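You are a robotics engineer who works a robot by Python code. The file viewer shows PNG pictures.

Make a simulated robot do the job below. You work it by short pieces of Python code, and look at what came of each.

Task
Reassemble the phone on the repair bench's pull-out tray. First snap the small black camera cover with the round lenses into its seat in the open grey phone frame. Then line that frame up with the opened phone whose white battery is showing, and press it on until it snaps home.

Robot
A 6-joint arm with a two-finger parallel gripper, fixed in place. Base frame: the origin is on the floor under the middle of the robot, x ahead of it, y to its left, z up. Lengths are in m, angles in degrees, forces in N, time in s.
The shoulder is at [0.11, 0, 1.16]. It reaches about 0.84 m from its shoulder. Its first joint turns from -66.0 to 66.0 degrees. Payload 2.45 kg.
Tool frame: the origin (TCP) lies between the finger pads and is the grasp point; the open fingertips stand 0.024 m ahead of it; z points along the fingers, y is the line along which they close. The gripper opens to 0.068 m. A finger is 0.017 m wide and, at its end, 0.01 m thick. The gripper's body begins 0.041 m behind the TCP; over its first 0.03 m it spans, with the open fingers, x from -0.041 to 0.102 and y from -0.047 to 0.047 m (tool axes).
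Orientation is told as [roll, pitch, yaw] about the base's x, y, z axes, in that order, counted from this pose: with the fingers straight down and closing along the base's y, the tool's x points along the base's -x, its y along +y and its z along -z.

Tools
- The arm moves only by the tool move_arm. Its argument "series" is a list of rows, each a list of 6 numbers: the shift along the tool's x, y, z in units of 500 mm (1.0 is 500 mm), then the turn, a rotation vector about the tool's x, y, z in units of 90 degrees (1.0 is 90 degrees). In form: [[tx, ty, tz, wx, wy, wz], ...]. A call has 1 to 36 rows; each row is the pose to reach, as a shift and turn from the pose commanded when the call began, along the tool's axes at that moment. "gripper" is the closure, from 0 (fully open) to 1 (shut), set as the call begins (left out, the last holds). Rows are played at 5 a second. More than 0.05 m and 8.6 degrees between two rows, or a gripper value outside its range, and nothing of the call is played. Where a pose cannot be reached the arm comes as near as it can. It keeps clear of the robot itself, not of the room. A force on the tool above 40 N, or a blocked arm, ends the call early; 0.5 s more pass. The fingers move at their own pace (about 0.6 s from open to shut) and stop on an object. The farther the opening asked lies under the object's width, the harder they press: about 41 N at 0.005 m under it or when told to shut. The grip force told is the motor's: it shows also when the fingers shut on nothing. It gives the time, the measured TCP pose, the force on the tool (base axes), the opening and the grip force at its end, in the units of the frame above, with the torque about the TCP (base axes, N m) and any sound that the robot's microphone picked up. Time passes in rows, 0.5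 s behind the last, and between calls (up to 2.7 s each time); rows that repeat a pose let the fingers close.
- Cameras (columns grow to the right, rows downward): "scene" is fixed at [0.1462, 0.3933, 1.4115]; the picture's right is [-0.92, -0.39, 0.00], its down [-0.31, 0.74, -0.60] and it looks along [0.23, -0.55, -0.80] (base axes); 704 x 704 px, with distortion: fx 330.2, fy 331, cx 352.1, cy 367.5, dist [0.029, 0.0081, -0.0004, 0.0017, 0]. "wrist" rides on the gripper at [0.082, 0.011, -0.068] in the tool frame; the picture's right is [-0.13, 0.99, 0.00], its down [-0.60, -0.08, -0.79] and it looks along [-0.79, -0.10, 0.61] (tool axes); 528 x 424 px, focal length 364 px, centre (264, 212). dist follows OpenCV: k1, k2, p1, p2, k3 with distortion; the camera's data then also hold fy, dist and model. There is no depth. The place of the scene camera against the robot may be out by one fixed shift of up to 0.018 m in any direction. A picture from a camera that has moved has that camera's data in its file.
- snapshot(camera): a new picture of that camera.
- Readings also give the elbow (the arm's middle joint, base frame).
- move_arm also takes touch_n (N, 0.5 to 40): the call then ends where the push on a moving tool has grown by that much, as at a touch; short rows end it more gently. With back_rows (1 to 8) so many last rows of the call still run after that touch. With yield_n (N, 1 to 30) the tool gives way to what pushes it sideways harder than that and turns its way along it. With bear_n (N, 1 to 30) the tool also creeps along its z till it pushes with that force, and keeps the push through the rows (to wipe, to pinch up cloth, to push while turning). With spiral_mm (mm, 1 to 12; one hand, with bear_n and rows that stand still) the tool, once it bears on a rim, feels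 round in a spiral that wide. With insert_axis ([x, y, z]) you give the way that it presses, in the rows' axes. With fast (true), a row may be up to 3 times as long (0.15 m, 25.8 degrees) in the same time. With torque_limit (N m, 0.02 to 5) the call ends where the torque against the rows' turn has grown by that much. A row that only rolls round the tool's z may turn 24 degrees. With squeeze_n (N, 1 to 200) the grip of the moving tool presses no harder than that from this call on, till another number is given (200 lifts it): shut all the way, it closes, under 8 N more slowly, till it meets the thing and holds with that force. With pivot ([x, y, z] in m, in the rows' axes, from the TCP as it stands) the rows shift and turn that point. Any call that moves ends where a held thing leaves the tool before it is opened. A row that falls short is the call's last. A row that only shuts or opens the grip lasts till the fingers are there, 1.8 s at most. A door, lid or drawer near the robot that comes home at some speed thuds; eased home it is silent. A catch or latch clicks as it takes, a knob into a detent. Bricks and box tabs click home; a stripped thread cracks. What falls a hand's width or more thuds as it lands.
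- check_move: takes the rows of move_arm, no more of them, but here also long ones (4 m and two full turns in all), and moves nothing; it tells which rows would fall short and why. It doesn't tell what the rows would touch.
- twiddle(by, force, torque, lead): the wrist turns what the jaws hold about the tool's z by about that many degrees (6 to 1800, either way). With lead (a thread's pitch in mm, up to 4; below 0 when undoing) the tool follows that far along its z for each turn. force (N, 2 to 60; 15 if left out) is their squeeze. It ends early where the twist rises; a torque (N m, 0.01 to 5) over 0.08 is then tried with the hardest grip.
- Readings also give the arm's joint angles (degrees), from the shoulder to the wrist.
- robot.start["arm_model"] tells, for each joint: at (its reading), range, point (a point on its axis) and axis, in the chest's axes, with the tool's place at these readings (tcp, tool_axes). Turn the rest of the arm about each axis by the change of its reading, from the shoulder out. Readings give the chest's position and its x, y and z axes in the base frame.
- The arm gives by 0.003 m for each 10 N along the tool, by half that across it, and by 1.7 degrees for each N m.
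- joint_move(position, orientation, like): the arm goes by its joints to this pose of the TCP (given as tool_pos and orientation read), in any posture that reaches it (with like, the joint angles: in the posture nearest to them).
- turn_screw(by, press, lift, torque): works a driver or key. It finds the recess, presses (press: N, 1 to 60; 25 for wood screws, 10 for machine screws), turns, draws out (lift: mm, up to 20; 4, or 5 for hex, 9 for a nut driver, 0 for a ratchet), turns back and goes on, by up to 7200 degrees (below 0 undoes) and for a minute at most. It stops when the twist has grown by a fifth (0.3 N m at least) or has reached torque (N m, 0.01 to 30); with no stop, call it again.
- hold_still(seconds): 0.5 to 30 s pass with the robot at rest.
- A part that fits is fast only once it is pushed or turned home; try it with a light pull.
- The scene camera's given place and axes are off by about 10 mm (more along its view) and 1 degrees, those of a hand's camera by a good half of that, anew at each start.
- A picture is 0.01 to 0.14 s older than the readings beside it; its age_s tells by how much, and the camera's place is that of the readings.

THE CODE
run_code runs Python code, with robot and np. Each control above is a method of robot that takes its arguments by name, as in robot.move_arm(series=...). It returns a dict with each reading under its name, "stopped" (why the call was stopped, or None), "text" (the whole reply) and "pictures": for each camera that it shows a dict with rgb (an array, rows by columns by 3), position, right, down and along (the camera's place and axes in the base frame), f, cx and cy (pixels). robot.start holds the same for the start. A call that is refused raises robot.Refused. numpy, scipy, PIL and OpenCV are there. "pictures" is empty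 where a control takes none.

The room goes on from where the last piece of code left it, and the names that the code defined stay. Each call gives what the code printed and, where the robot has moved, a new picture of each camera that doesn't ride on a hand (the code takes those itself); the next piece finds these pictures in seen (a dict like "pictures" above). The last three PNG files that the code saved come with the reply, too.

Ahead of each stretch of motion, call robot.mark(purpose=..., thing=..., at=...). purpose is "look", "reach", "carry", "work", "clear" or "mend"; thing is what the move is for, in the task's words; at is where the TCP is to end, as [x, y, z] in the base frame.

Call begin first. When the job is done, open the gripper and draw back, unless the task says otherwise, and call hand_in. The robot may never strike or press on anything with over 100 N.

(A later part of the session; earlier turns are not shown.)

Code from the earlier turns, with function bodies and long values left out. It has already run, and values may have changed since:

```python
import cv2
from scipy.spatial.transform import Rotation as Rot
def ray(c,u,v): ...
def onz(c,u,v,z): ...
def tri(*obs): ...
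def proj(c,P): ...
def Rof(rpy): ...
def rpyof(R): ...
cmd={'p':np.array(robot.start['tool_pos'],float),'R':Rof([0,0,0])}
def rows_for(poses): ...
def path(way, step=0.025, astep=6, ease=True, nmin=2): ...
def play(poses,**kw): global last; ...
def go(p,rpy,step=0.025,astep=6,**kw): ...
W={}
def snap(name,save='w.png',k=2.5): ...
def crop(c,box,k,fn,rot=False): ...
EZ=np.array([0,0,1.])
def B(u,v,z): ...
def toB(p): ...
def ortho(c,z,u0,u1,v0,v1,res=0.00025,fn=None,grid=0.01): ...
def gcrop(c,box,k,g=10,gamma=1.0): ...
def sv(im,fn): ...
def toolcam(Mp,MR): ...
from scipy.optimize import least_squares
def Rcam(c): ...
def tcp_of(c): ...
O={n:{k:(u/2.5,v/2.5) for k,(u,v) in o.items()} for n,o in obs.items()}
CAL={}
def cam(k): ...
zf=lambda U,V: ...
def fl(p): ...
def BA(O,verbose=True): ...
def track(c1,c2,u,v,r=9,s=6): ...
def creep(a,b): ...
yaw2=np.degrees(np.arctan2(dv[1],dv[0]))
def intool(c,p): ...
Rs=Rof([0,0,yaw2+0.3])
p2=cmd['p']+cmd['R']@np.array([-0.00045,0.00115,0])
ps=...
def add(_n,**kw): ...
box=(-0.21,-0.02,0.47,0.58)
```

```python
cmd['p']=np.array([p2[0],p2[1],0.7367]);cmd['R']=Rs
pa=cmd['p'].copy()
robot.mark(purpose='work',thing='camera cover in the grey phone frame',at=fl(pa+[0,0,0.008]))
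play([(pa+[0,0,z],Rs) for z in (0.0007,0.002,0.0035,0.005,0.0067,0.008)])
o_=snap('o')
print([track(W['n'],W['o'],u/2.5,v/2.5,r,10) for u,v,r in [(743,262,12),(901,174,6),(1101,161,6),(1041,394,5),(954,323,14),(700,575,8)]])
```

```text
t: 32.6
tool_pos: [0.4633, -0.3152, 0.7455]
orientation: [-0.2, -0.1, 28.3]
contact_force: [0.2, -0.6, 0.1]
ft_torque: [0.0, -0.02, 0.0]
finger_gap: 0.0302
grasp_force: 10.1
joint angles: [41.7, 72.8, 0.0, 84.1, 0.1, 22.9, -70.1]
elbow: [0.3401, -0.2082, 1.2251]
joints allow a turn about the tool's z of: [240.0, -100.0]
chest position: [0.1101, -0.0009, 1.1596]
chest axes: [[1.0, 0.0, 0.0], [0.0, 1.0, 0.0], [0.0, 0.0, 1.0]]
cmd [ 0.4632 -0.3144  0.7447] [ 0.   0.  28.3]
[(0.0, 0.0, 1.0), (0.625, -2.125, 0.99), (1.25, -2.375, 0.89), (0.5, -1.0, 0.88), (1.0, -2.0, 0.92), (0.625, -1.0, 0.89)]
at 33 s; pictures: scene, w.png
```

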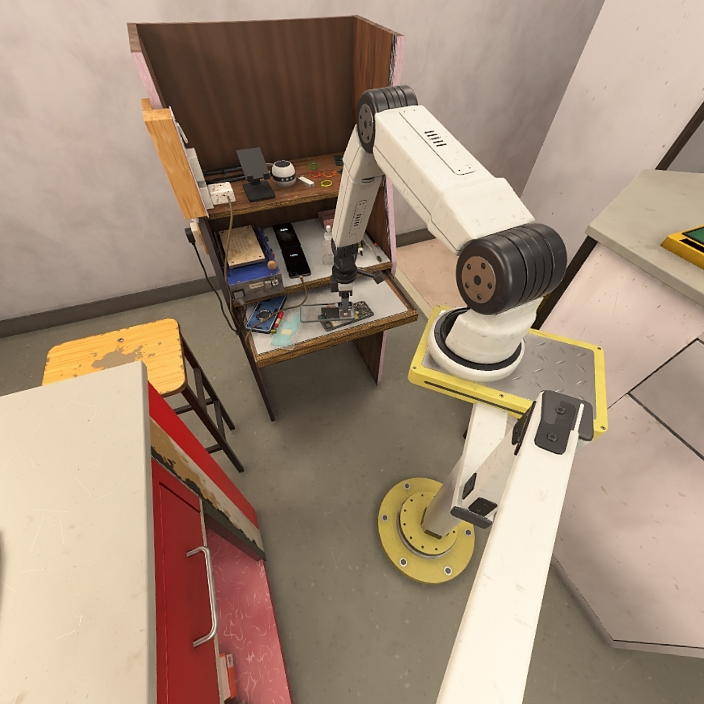

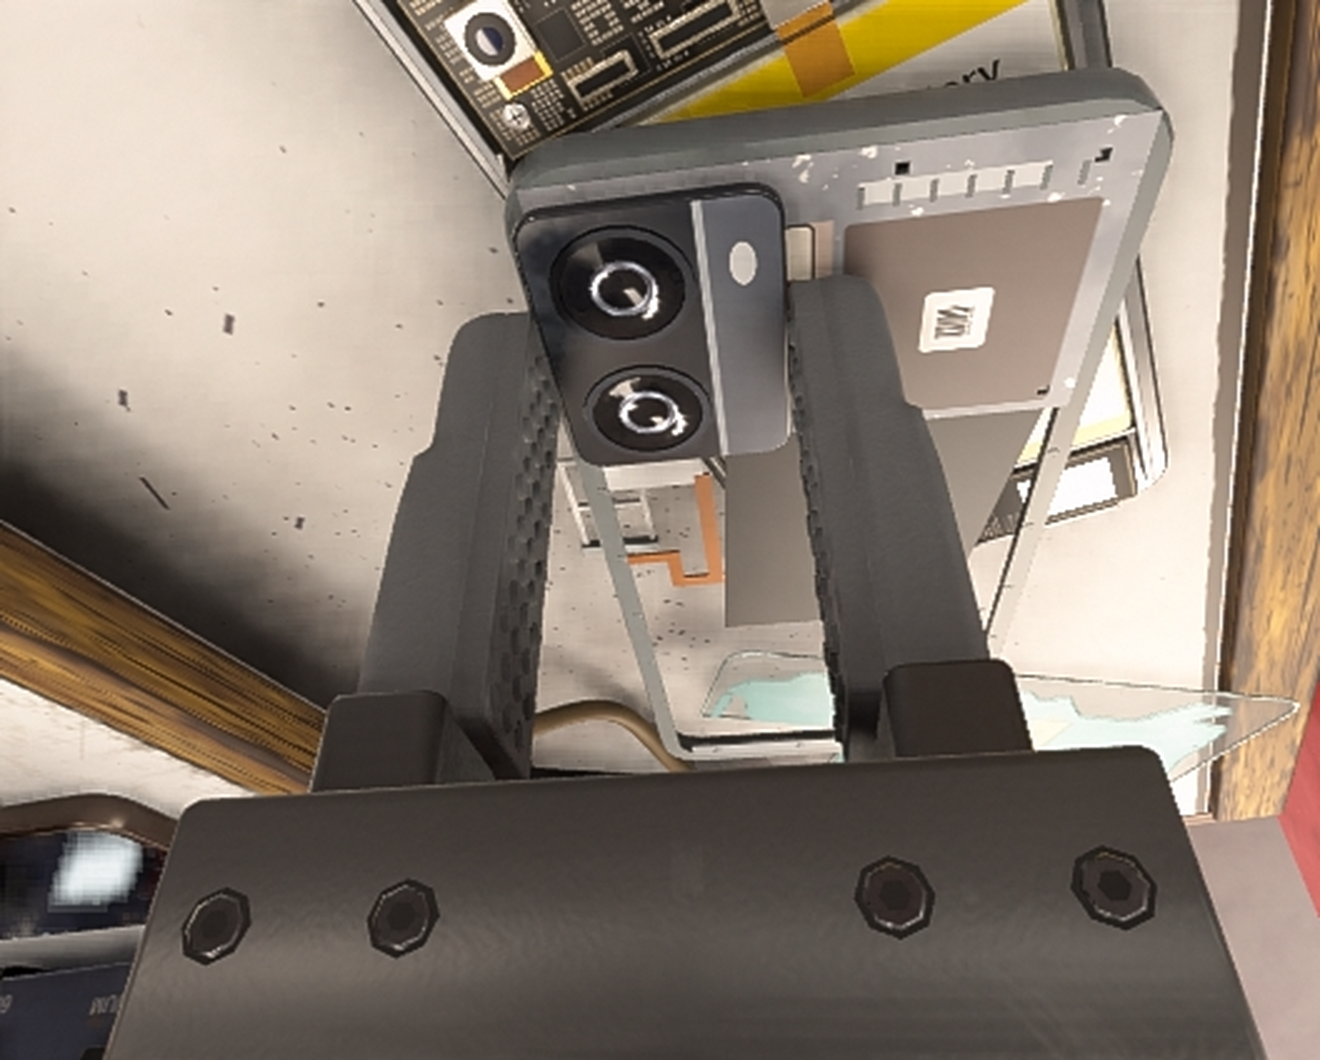

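```python
P=CAL['P'];tc=toolcam(CAL['Mp'],CAL['MR'])
fn=['QR','scr1','scr2','scr3','scr4','scr5','holeR','holeL'];X=np.array([P[n] for n in fn]);hm=(P['holeL']+P['holeR'])/2
nz=np.linalg.svd(X-X.mean(0))[2][2];nz*=np.sign(nz[2]);ey=P['scr1']-P['scr4'];ey-=nz*(ey@nz);ey/=np.linalg.norm(ey);ex=np.cross(ey,nz)
FR=np.stack([ex,ey,nz],1);FM={n:FR.T@(P[n]-hm) for n in fn}
for n in fn: print(n,(FM[n]*1e3).round(1))
def ortho2(c,org,R,z,x0,x1,y0,y1,res,grid=0.01):
    xs=np.arange(x0,x1,res);ys=np.arange(y1,y0,-res);U,V=np.meshgrid(xs,ys)
    Pw=org+np.stack([U,V,np.full_like(U,z)],-1)@R.T
    px=proj(c,Pw.reshape(-1,3)).reshape(*U.shape,2).astype(np.float32)
    im=cv2.remap(np.ascontiguousarray(c['rgb']),px[...,0]-.5,px[...,1]-.5,cv2.INTER_CUBIC)
    for g in np.arange(np.ceil(x0/grid),x1/grid):
        x=int(round((g*grid-x0)/res));cv2.putText(im,'%d'%round(g*grid*1000),(x-12,12),0,0.35,(255,0,0),1)
        for h in np.arange(np.ceil(y0/grid),y1/grid): cv2.circle(im,(x,int(round((y1-h*grid)/res))),1,(255,0,0),-1)
    for h in np.arange(np.ceil(y0/grid),y1/grid): cv2.putText(im,'%d'%round(h*grid*1000),(2,int(round((y1-h*grid)/res))+4),0,0.35,(255,0,0),1)
    return im
ob={'scr2':(902.5,168.5),'scr4':(1104,155),'scr5':(1043,390),'QR':(956.5,319)}
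Rft=np.diag([1.,-1,-1])
def fitframe(c,ob,org0,R0_):
    def res(x):
        R=R0_@Rot.from_rotvec(x[3:]).as_matrix();o=org0+x[:3]
        return np.concatenate([(proj(c,o+R@FM[n])[0]-np.array(uv)/2.5)/.3 for n,uv in ob.items()]+[[x[2]/.0005],x[3:5]/.01])
    s=least_squares(res,np.zeros(6),x_scale=1e-3);print('res',s.fun.round(1));return org0+s.x[:3],R0_@Rot.from_rotvec(s.x[3:]).as_matrix(),s.x
fo,fR,x=fitframe(tc,ob,np.array([-.0005,-.0041,.0256]),Rft);print(fo*1e3,np.degrees(x[3:]))
tco=dict(tc,rgb=W['o']['rgb'])
bx=(-0.145,0.035,-0.07,0.02,0.000125)
sv(np.vstack([ortho2(tco,fo,fR,0,*bx),ortho2(cam('a'),hm,FR,0,*bx)]),'a.png')
pm=(P['pcam1']+P['pcam2'])/2
def Rb(a): a=np.radians(a);return np.stack([B(np.cos(a),np.sin(a),0),B(-np.sin(a),np.cos(a),0),EZ],1)
bx2=(-0.03,0.035,-0.07,0.02,0.000125)
sv(np.vstack([np.hstack([ortho2(cam(k),hm,FR,-0.002,*bx2) for k in 'bch']),np.hstack([ortho2(cam(k),pm,Rb(3.9),-0.003,*bx2) for k in 'bch'])]),'b.png')
sv(np.vstack([ortho2(cam(k),pm,Rb(3.9),-0.001,*bx) for k in 'an']),'c.png')
```

```text
QR [ -1.8 -40.3  -0. ]
scr1 [19.1  5.8  0.2]
scr2 [ 20.3 -32.1   0.1]
scr3 [ 19.8 -14.6   0.2]
scr4 [ 19.1 -53.1   0.1]
scr5 [-15.9 -53.8   0.2]
holeR [10.5 -0.  -0.1]
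holeL [-10.5   0.    0.1]
res [ 0.9 -0.2 -0.4 -0.3  0.9 -0.2 -1.5  0.8  0.2 -0.2 -0.8]
[-0.08794844 -4.09361662 25.72153405] [-0.09731228 -0.45608085 -0.00997105]
at 33 s; pictures: a.png, b.png, c.png
```

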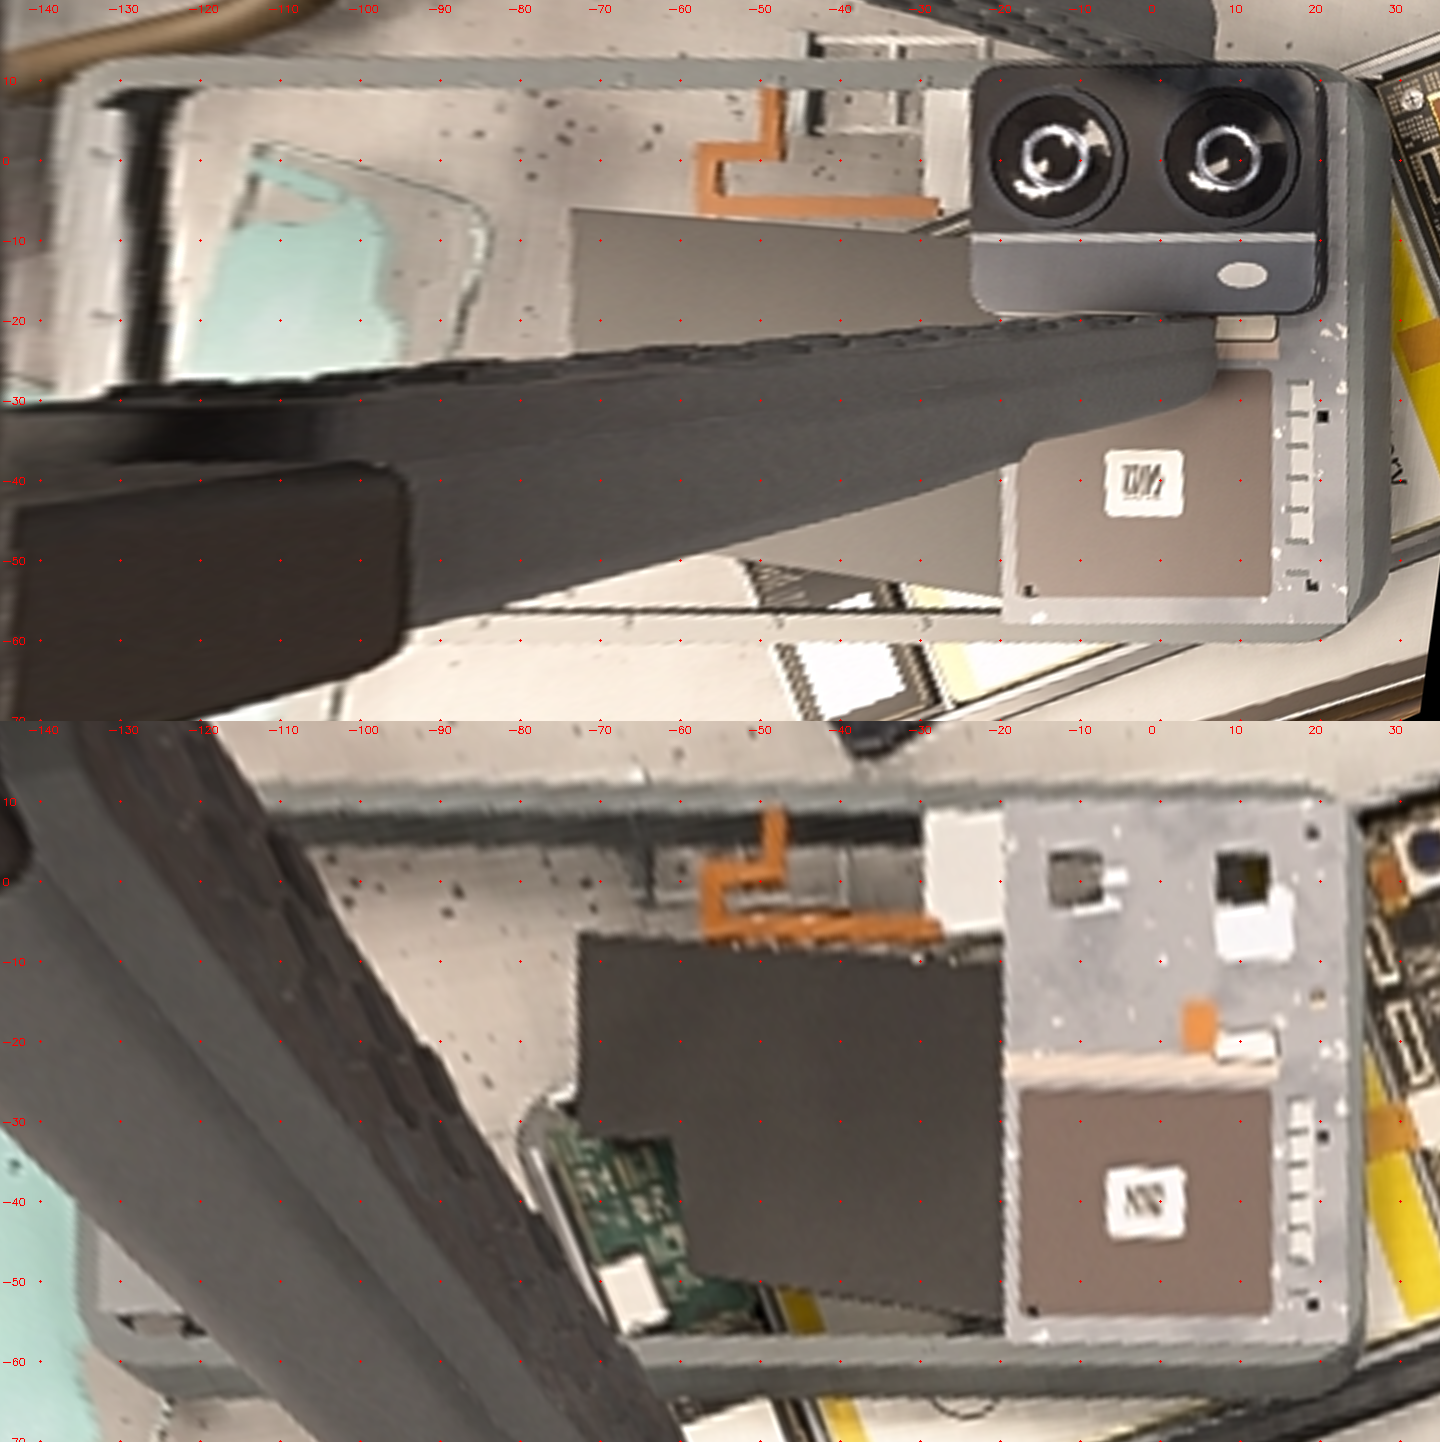

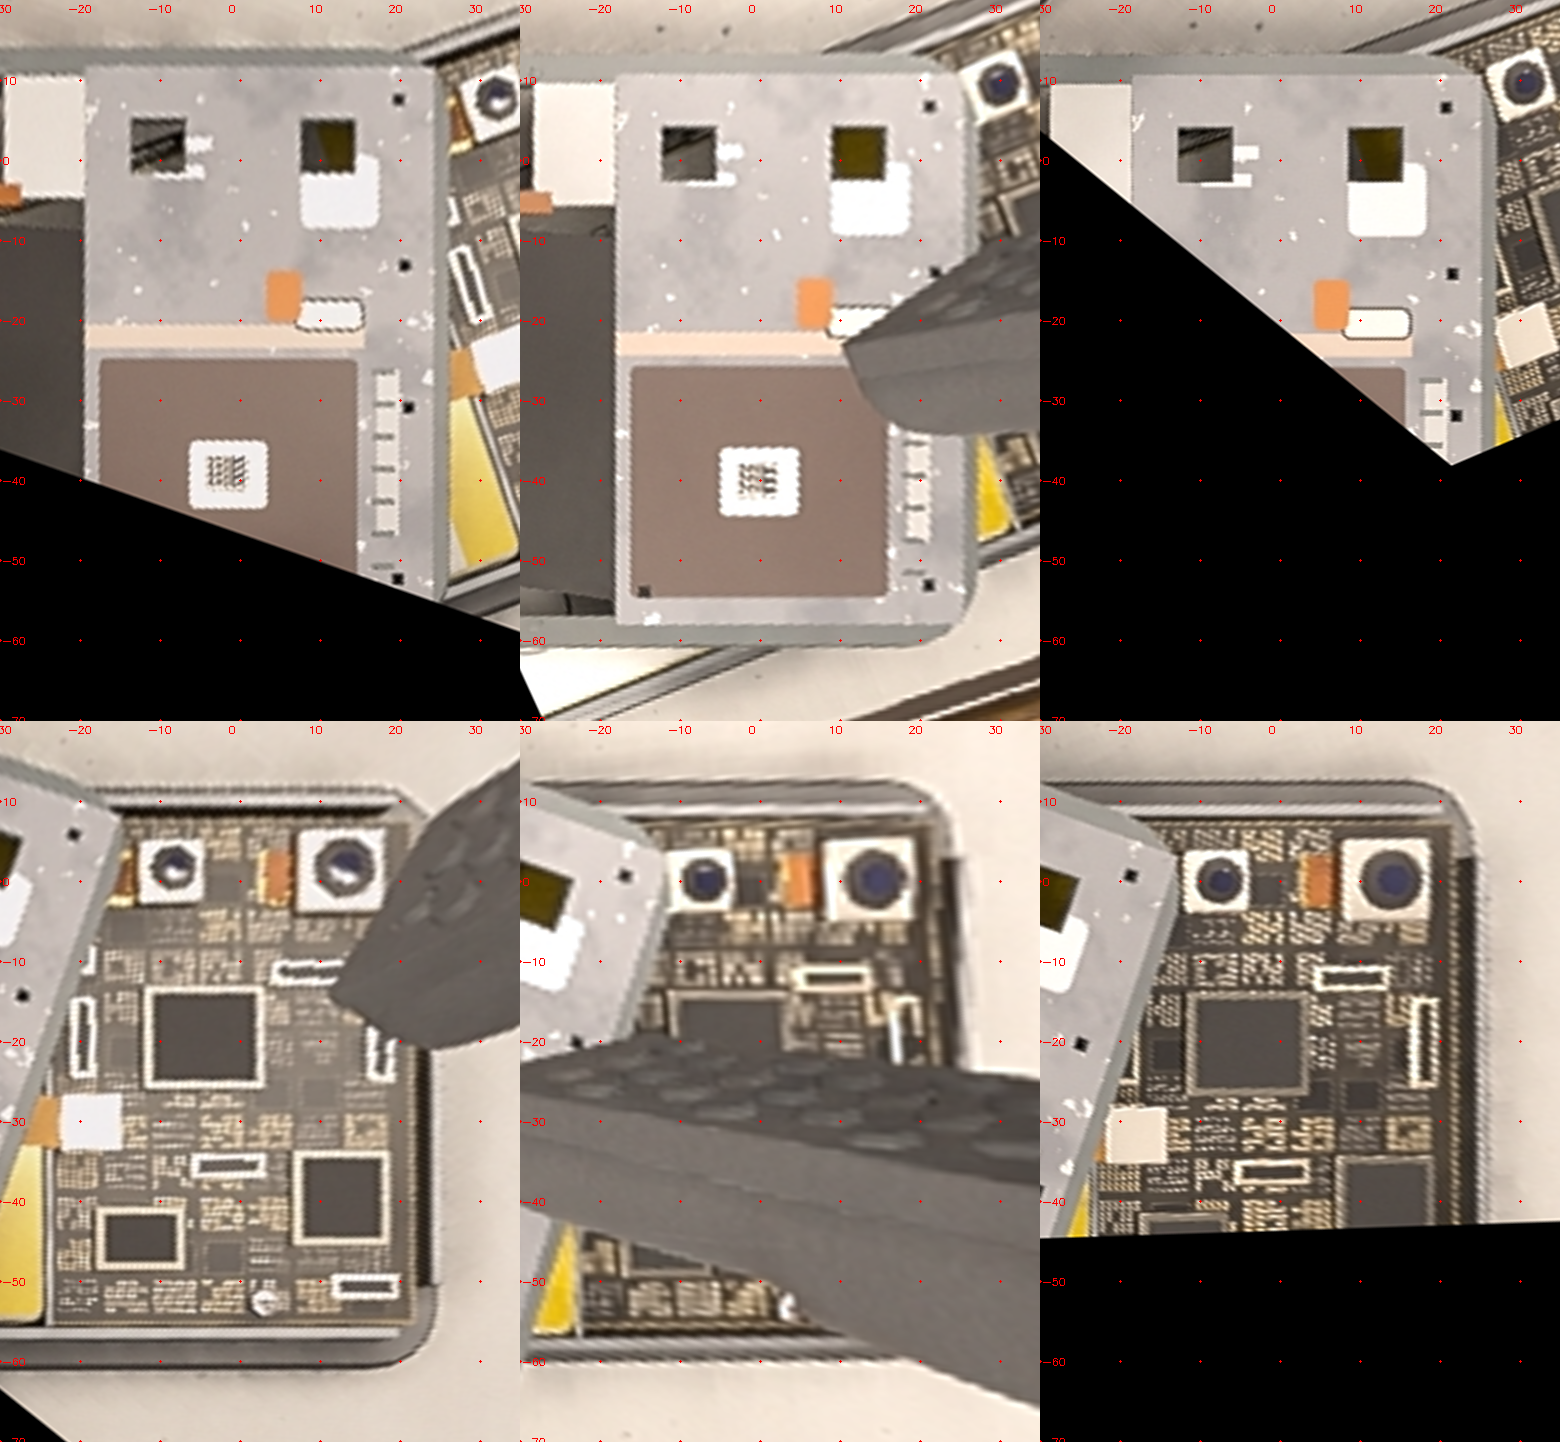

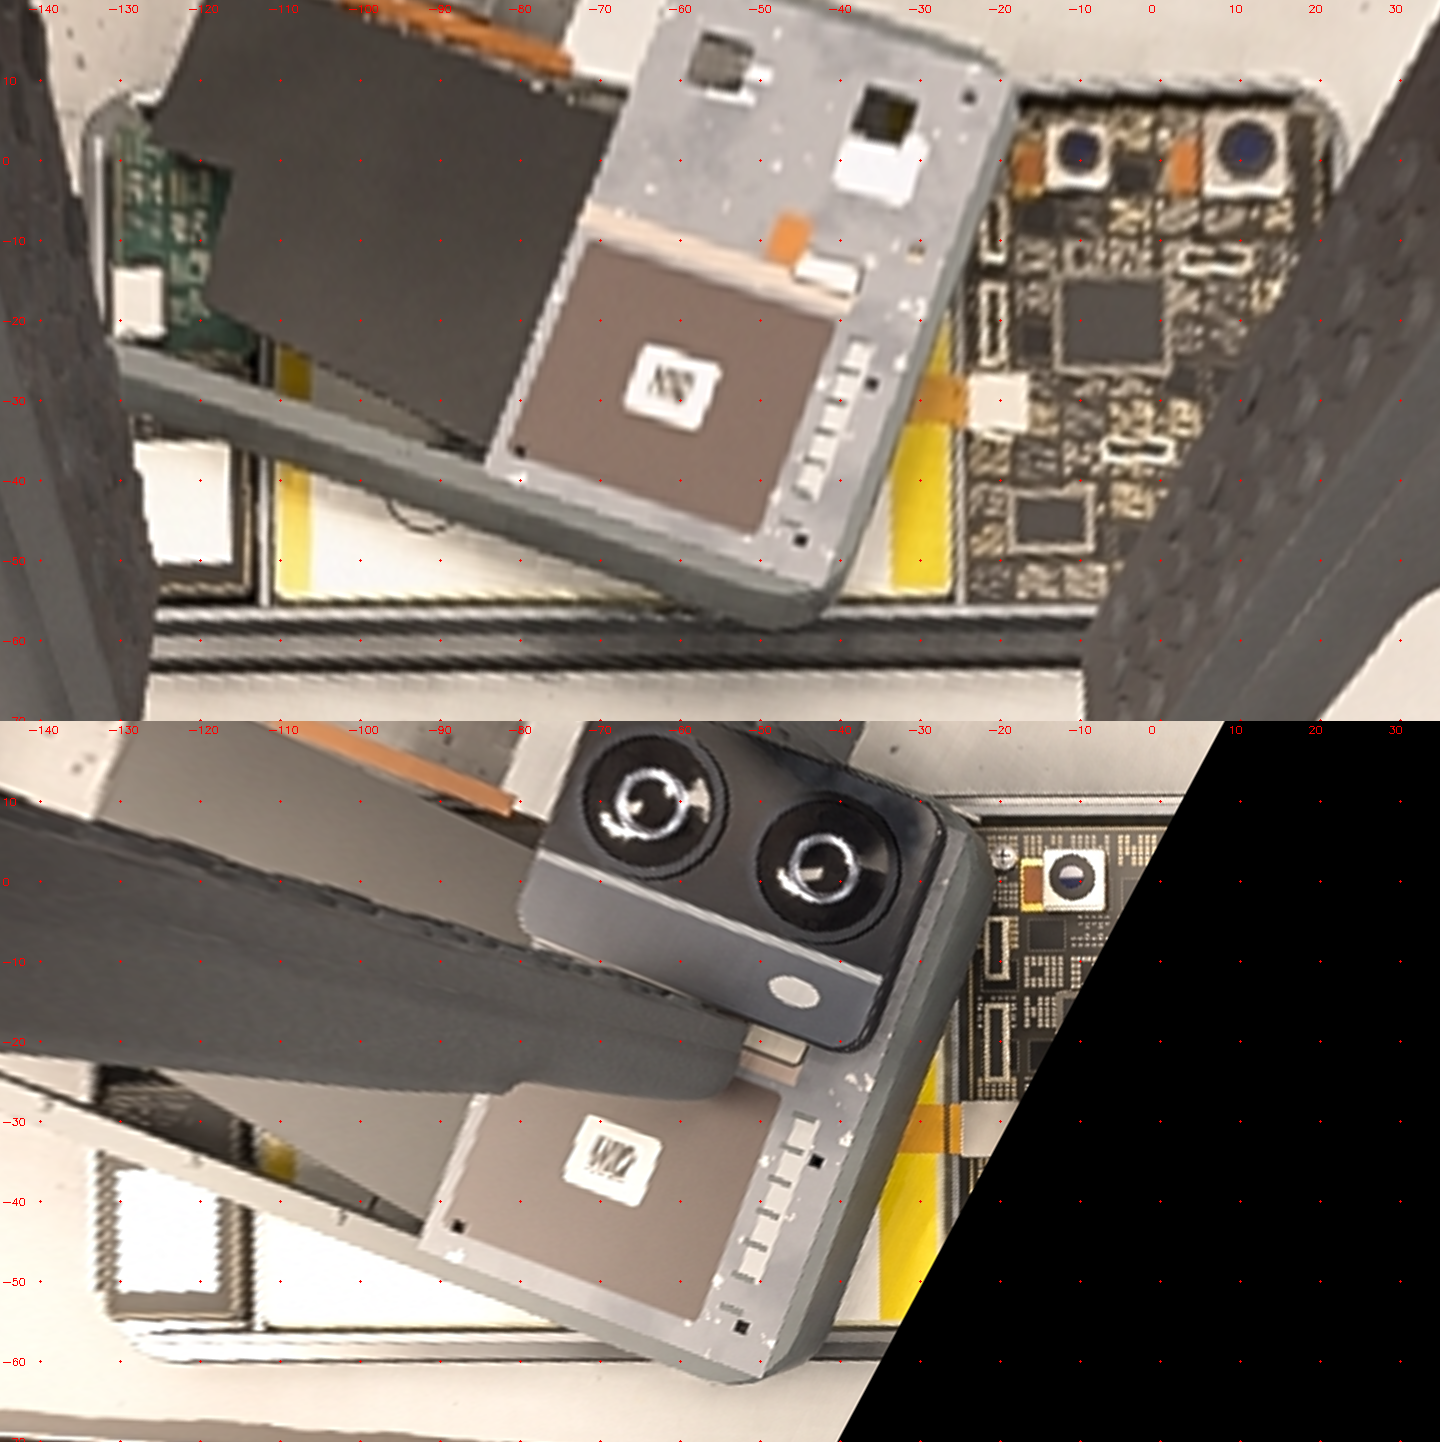

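```python
Rt=Rb(3.9)@Rft.T;print(rpyof(Rt))
pt=pm-Rt@np.array([fo[0],fo[1],0]);pt[2]=0.7415
robot.mark(purpose='carry',thing='grey phone frame',at=fl([pt[0],pt[1],0.734]))
pa=cmd['p'].copy();ya=rpyof(cmd['R'])[2];yb=rpyof(Rt)[2];ps=[];n=11
for i in range(1,n+1):
    t=i/n;e_=0.2*t+0.8*(0.5-0.5*np.cos(np.pi*t));p=pa+(pt-pa)*e_;p[2]=pa[2]+(pt[2]-pa[2])*t**3
    ps.append((p,Rof([0,0,ya+(yb-ya)*e_])))
play(ps);p_=snap('p')
print([track(W['o'],W['p'],u/2.5,v/2.5,r,10) for u,v,r in [(743,262,12),(901,170,6),(1103,157,6),(1041,392,5),(956,320,14),(700,575,8)]])
```

```text
[ 0.   0.  48.9]
t: 35.1
tool_pos: [0.4307, -0.3499, 0.7426]
orientation: [0.0, 0.3, 48.6]
contact_force: [-0.4, 0.9, -0.4]
ft_torque: [0.02, 0.01, 0.02]
finger_gap: 0.0302
grasp_force: 9.8
joint angles: [47.4, 73.6, 0.0, 82.9, -0.7, 23.4, -95.5]
elbow: [0.3191, -0.2312, 1.2199]
joints allow a turn about the tool's z of: [270.0, -70.0]
chest position: [0.1101, -0.0009, 1.1596]
chest axes: [[1.0, 0.0, 0.0], [0.0, 1.0, 0.0], [0.0, 0.0, 1.0]]
cmd [ 0.4303 -0.3499  0.7415] [ 0.   0.  48.9]
[(0.0, 0.0, 1.0), (0.0, 0.0, 1.0), (-0.125, 0.0, 0.93), (0.0, -0.125, 0.97), (0.0, 0.0, 1.0), (-0.125, 0.125, 0.89)]
at 35 s; pictures: scene, w.png
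```

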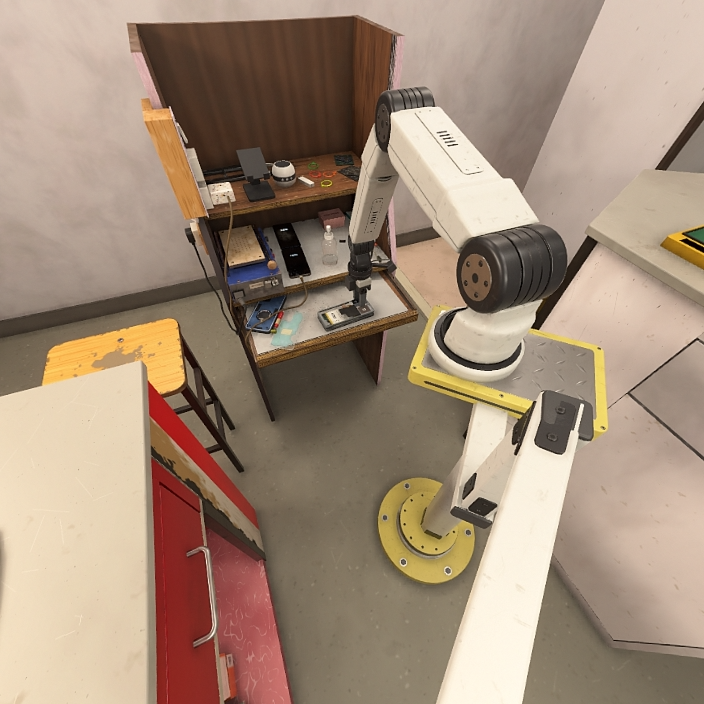

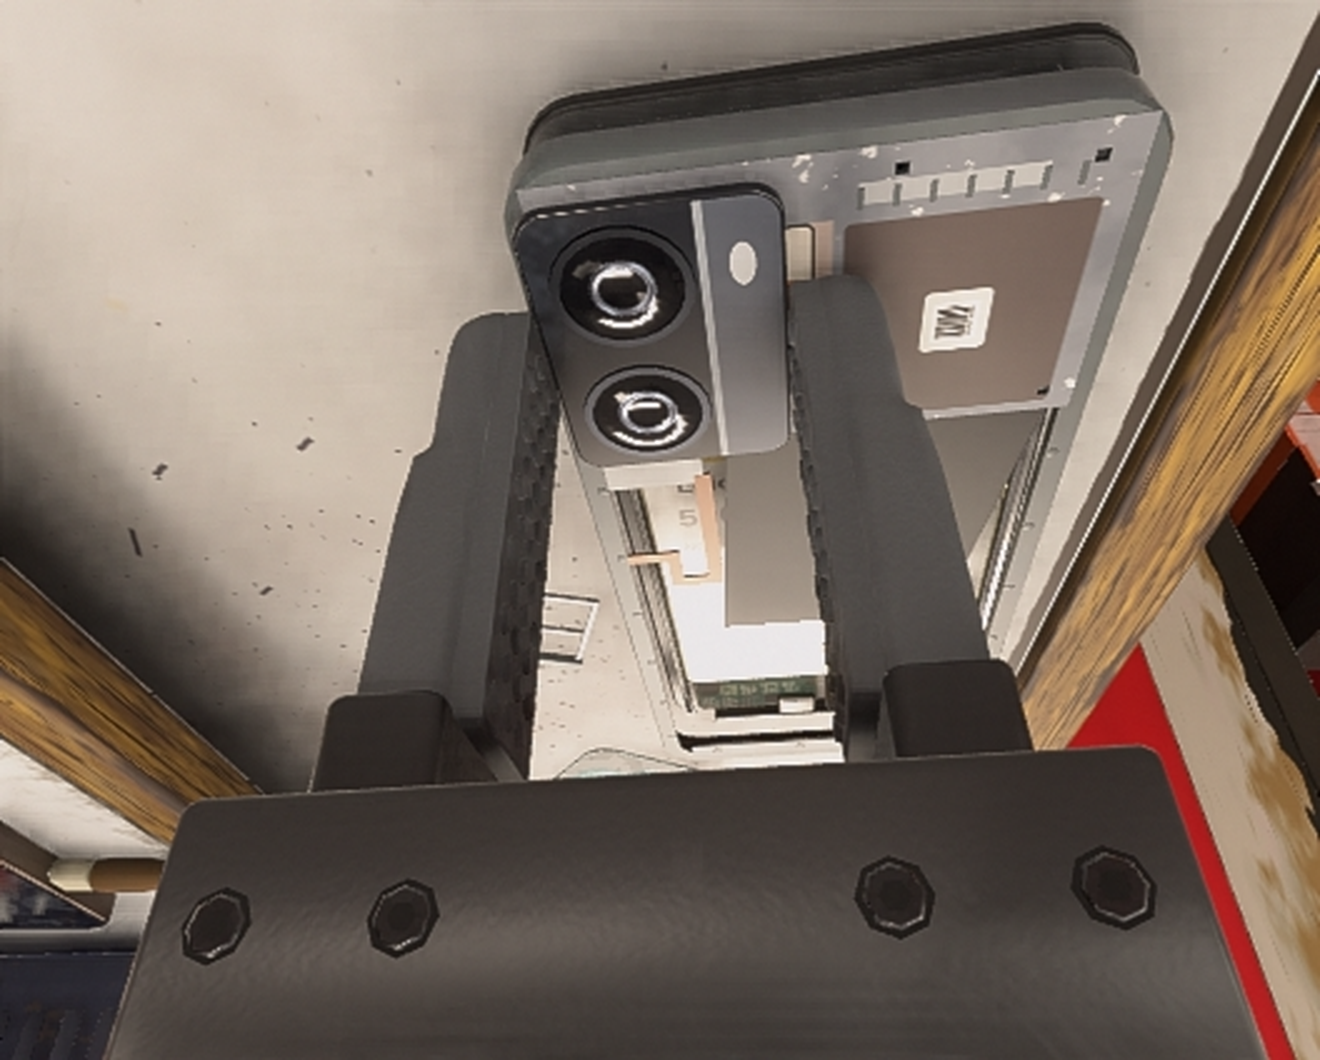

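```python
for n,uv in {'speck':(305,444),'speck3':(160,470),'speck4':(136,542),'sp5':(266,591)}.items(): add(n,p=uv)
tcp_=dict(tc,rgb=(255*(W['p']['rgb']/255.)**0.65).astype(np.uint8))
def outline(x0,x1,y0,y1,r):
    o=[]
    for cx,cy,a0 in((x1-r,y1-r,0),(x0+r,y1-r,90),(x0+r,y0+r,180),(x1-r,y0+r,270)):
        o+=[(cx+r*np.cos(np.radians(a0+a)),cy+r*np.sin(np.radians(a0+a))) for a in range(0,91,10)]
    return np.array(o)
bx=(-0.145,0.035,-0.07,0.02,0.000125)
ims=[]
for z in(-0.0108,-0.0172):
    im=ortho2(tcp_,fo,Rft,z,*bx)
    ol=outline(-.135,.0245,-.0602,.0126,.007) if z<-.015 else outline(-.132,.0215,-.057,.0094,.002)
    q=np.stack([(ol[:,0]-bx[0])/bx[4],(bx[3]-ol[:,1])/bx[4]],1);cv2.polylines(im,[q.round().astype(np.int32)],True,(0,255,0),1);ims.append(im)
sv(np.vstack(ims),'a.png')
cp_=cam('p');print(toB(cp_['tcp'])*1e3,rpyof(cp_['R']),toB(cmd['p'])*1e3)
for n in('speck','speck3','speck4','sp5'): print(n,(toB(onz(cp_,*O[n]['p'],P[n][2])-P[n])*1e3).round(1))
```

```text
[-55.55016514 553.00501845 741.13537672] [-4.12953063e-02  4.03709641e-01  4.87652681e+01] [-56.87084244 551.70362065 741.5       ]
speck [ 0.8 -0.1  0. ]
speck3 [ 1.  -0.1  0. ]
speck4 [ 0.9 -0.5  0. ]
sp5 [ 0.9 -0.2  0. ]
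at 35 s; pictures: a.png
```

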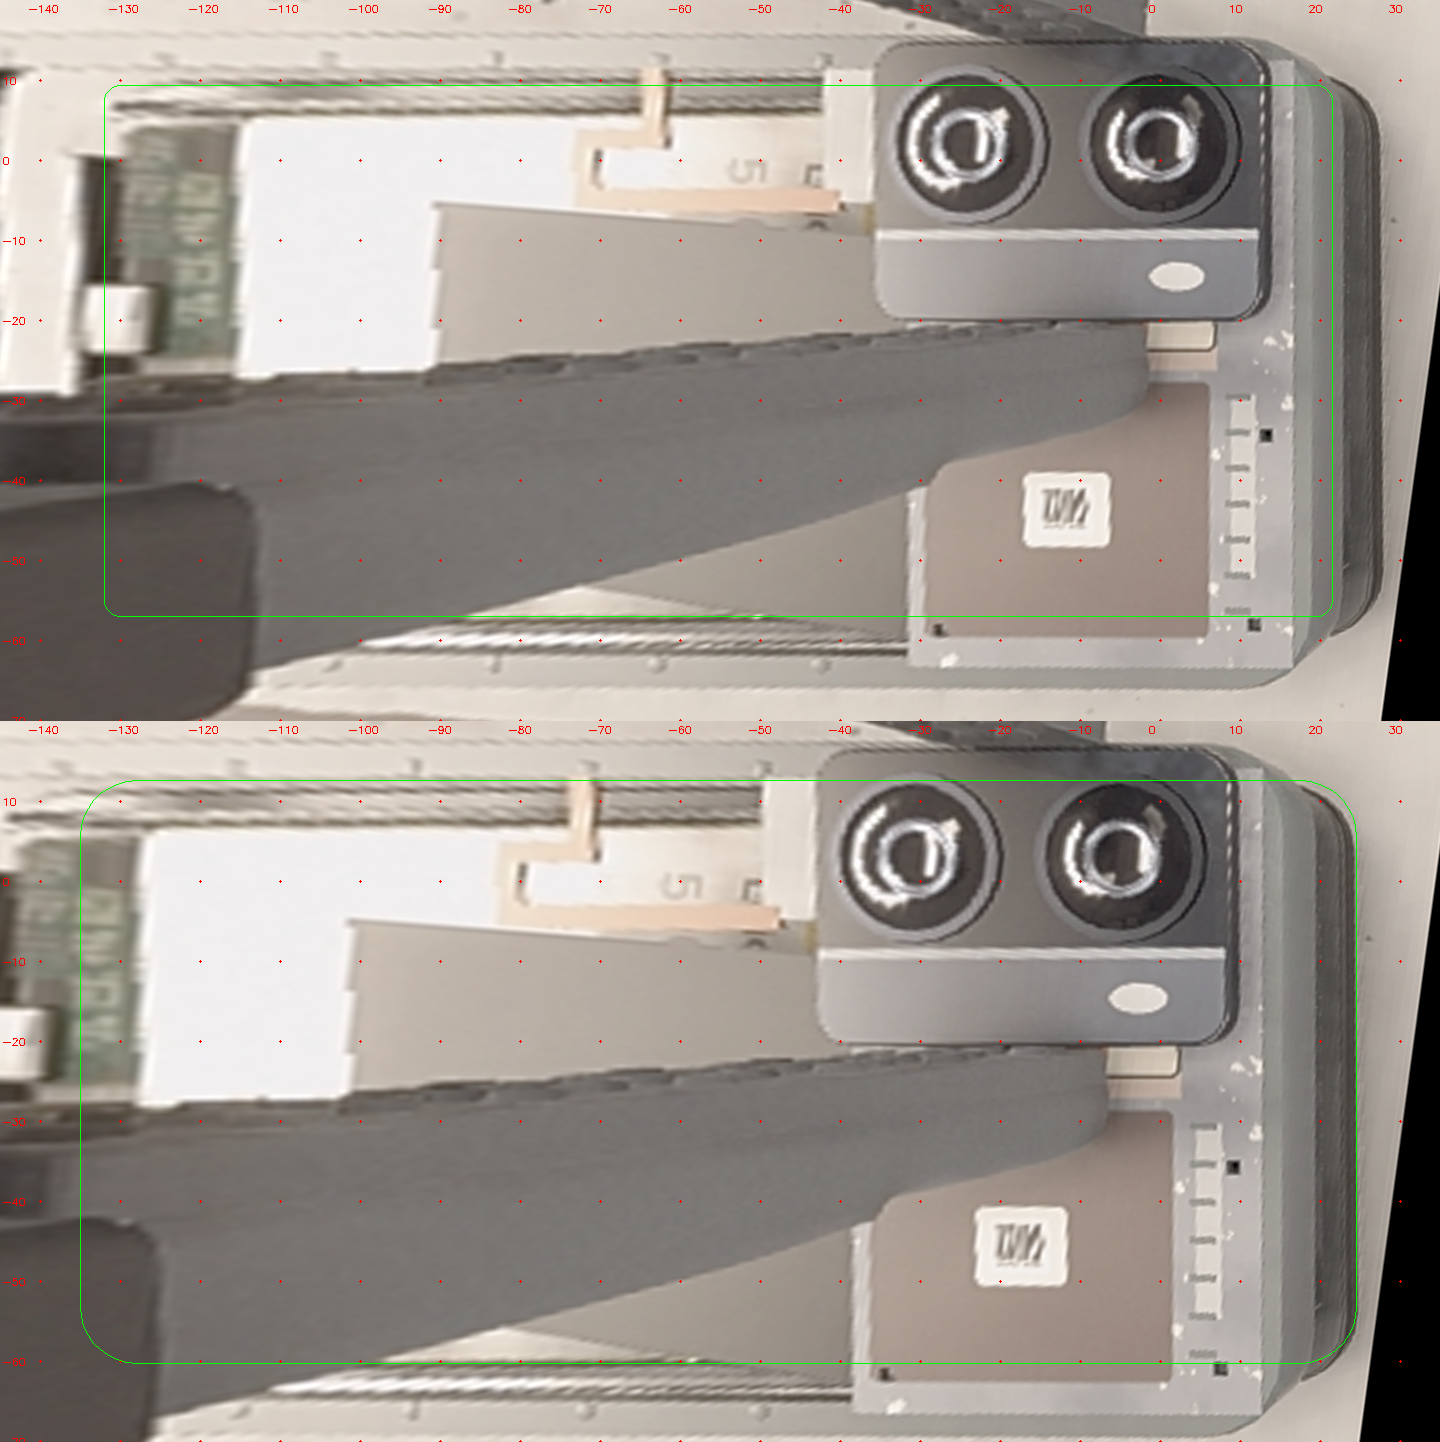

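```python
Rt2=Rof([0,-0.25,48.95])
p3=cmd['p']+Rb(3.9)@np.array([-0.0002,-0.0014,0])
robot.mark(purpose='carry',thing='grey phone frame',at=fl([p3[0],p3[1],0.734]))
ps=[(p3-[0,0,dz],Rt2) for dz in (0.0008,0.002,0.0032,0.0042,0.005,0.0058,0.0066,0.0074,0.0082,0.009,0.0098,0.0106,0.0114,0.012)]
r=play(ps,touch_n=5);q_=snap('q')
print([track(W['p'],W['q'],u/2.5,v/2.5,r,10) for u,v,r in [(743,262,12),(901,170,6),(1103,157,6),(1041,392,5),(956,320,14),(700,575,8)]])
```

```text
t: 38.2
tool_pos: [0.4304, -0.3484, 0.7331]
orientation: [-0.1, -0.1, 48.6]
contact_force: [0.3, -0.4, 0.6]
ft_torque: [0.03, 0.02, 0.0]
finger_gap: 0.0302
grasp_force: 10.1
joint angles: [47.6, 74.8, 0.0, 82.3, 0.6, 22.7, -96.8]
elbow: [0.3237, -0.2311, 1.2162]
joints allow a turn about the tool's z of: [270.0, -70.0]
chest position: [0.1101, -0.0009, 1.1596]
chest axes: [[1.0, 0.0, 0.0], [0.0, 1.0, 0.0], [0.0, 0.0, 1.0]]
stopped in row 13: the force on the tool changed by as much as was asked; the commanded pose now lies on the row's line, as far along as the tool got
cmd [ 0.4304 -0.3484  0.7331] [-0.1 -0.1 48.6]
[(0.0, -0.5, 0.99), (-0.125, -0.75, 0.98), (-0.25, -0.5, 0.97), (0.375, 0.875, 0.95), (0.375, 0.0, 0.85), (0.875, 2.0, 0.92)]
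at 38 s; pictures: scene, w.png
```

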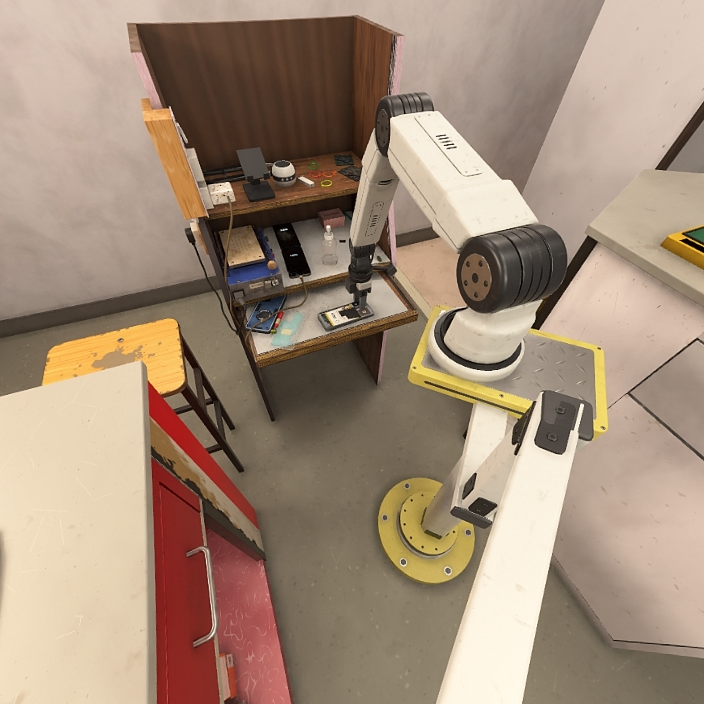

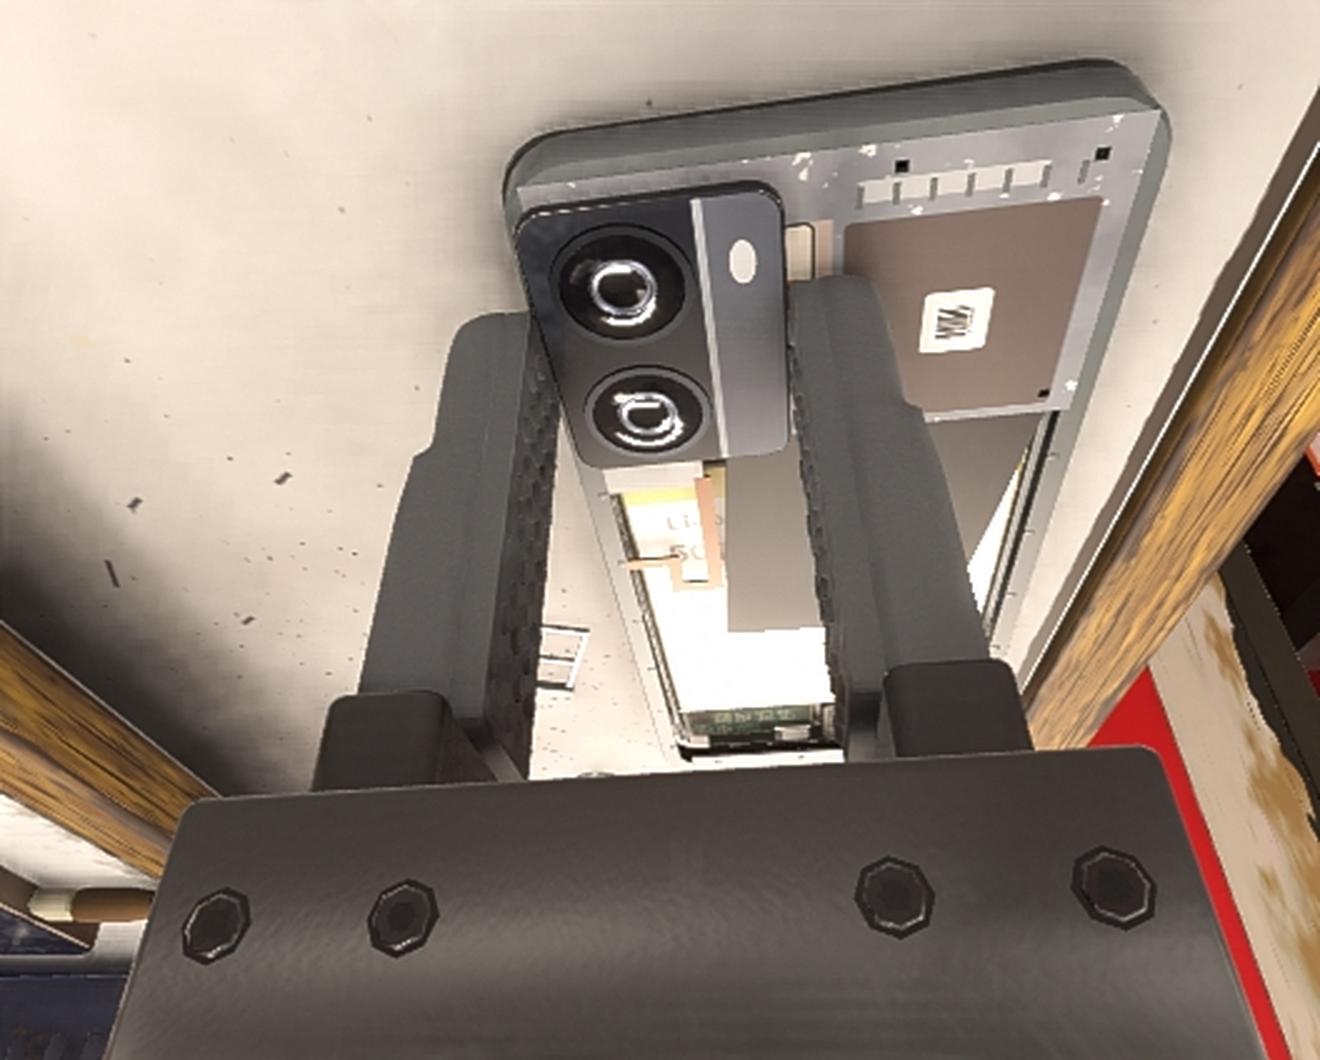

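```python
sv(np.vstack([gcrop(W[k],(235,215,415,315),8,gamma=1.5) for k in 'pq']),'a.png')
ob={'scr2':(902.2,166.6),'scr4':(1103.4,153.8),'scr5':(1044,392.2),'QR':(957.4,319)}
for n,uv in {'speck':(283,478),'speck3':(135,504),'speck4':(112,573),'sp5':(248,621)}.items(): add(n,q=uv)
add('sp10',p=(664,66),q=(649,102));add('sp11',p=(370,173),q=(342,210));add('sp12',p=(398,82),q=(369,118))
BA(O,False)
P=CAL['P'];print([toB(P[n]).round(4) for n in('sp10','sp11','sp12')])
pm=(P['pcam1']+P['pcam2'])/2
sv(np.vstack([ortho2(dict(cam(k),rgb=(255*(W[k]['rgb']/255.)**1.3).astype(np.uint8)),pm,Rb(3.9),0,*bx) for k in 'pq']),'b.png')
for k in 'pq':
    ck=cam(k);print(k,[(Rb(3.9).T@(ck['tcp']+ck['R']@(fo+Rft@np.array(v))-pm)*1e3).round(1) for v in([0,0,0],[-.13,0,0])])
sv(np.hstack([gcrop(W['q'],(190,35,260,105),10,gamma=.6),gcrop(W['q'],(410,10,480,80),10,gamma=.6)]),'c.png')
```

```text
mount d mm [-3.71 -2.15  3.47] deg [-0.16 -0.38  0.15] sd [0.52 0.27 0.81] [0.08 0.15 0.15] rms 0.46
a [ 0.8  0.2 -0.5] [-0.02 -0.03  0.07] tcp [-126.4  447.5  801.3] [  0.19  12.03 -44.7 ] cmd [-127.3  445.5  800. ] meas [-125.2  446.7  801.4]
b [-0.2 -0.3 -0.1] [ 0.07  0.04 -0.05] tcp [-119.9  536.4  786.1] [-3.000e-02  1.800e-01 -7.206e+01] cmd [-120.  535.  785.] meas [-120.   536.6  786.5]
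c [ 0.6 -0.   0.2] [-0.03 -0.04  0.03] tcp [-135.4  556.7  776.5] [-1.8000e-01  1.1000e-01 -1.1815e+02] cmd [-135.  555.  775.] meas [-135.   557.   776.1]
d [-0.5  0.1 -0. ] [ 0.    0.01 -0.  ] tcp [-120.6  607.8  735.2] [-2.6000e-01  1.1000e-01 -1.1819e+02] cmd [-120.4  608.2  735.5] meas [-120.2  608.3  735.8]
e [0.1 0.  0.2] [-0.01  0.03 -0.02] tcp [-119.2  610.4  723.9] [-1.8000e-01  4.0000e-02 -1.1815e+02] cmd [-118.2  610.4  723.8] meas [-118.2  610.4  723.8]
h [ 0.5 -0.3 -0.5] [-0.01 -0.02  0.  ] tcp [-115.3  593.   762.6] [ 2.200e-01 -5.000e-02 -9.164e+01] cmd [-114.5  592.9  764. ] meas [-114.5  592.9  764. ]
m [-0.7  0.2  0.4] [0.04 0.03 0.06] tcp [-103.8  551.   752.4] [-1.900e-01 -1.000e-02  2.788e+01] cmd [-104.4  550.8  752.4] meas [-104.   551.3  751.4]
n [-0.1  0.3  0.3] [ 0.01 -0.01  0.  ] tcp [-104.2  550.2  736.8] [-0.15 -0.05 28.31] cmd [-104.4  550.3  736.1] meas [-104.4  550.3  736.1]
p [ 0.2 -0.1 -0.3] [-0.02  0.   -0.02] tcp [-56.4 552.7 741.6] [-3.000e-02  3.700e-01  4.866e+01] cmd [-56.9 551.7 741.5] meas [-57.1 552.  742.6]
q [-0.5 -0.2  0.2] [-0.02 -0.03 -0.  ] tcp [-56.6 551.1 733.1] [-0.17 -0.05 48.66] cmd [-58.  550.7 733.1] meas [-58.  550.7 733.1]
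[array([-0.028 ,  0.5513,  0.7027]), array([-0.0392,  0.5889,  0.7015]), array([-0.0282,  0.582 ,  0.7017])]
p [array([ 0.9,  1. , 10.2]), array([-129.1,    1.6,    9.4])]
q [array([ 0.4, -0.5,  1.7]), array([-129.6,    0. ,    1.8])]
at 38 s; pictures: a.png, b.png, c.png
```

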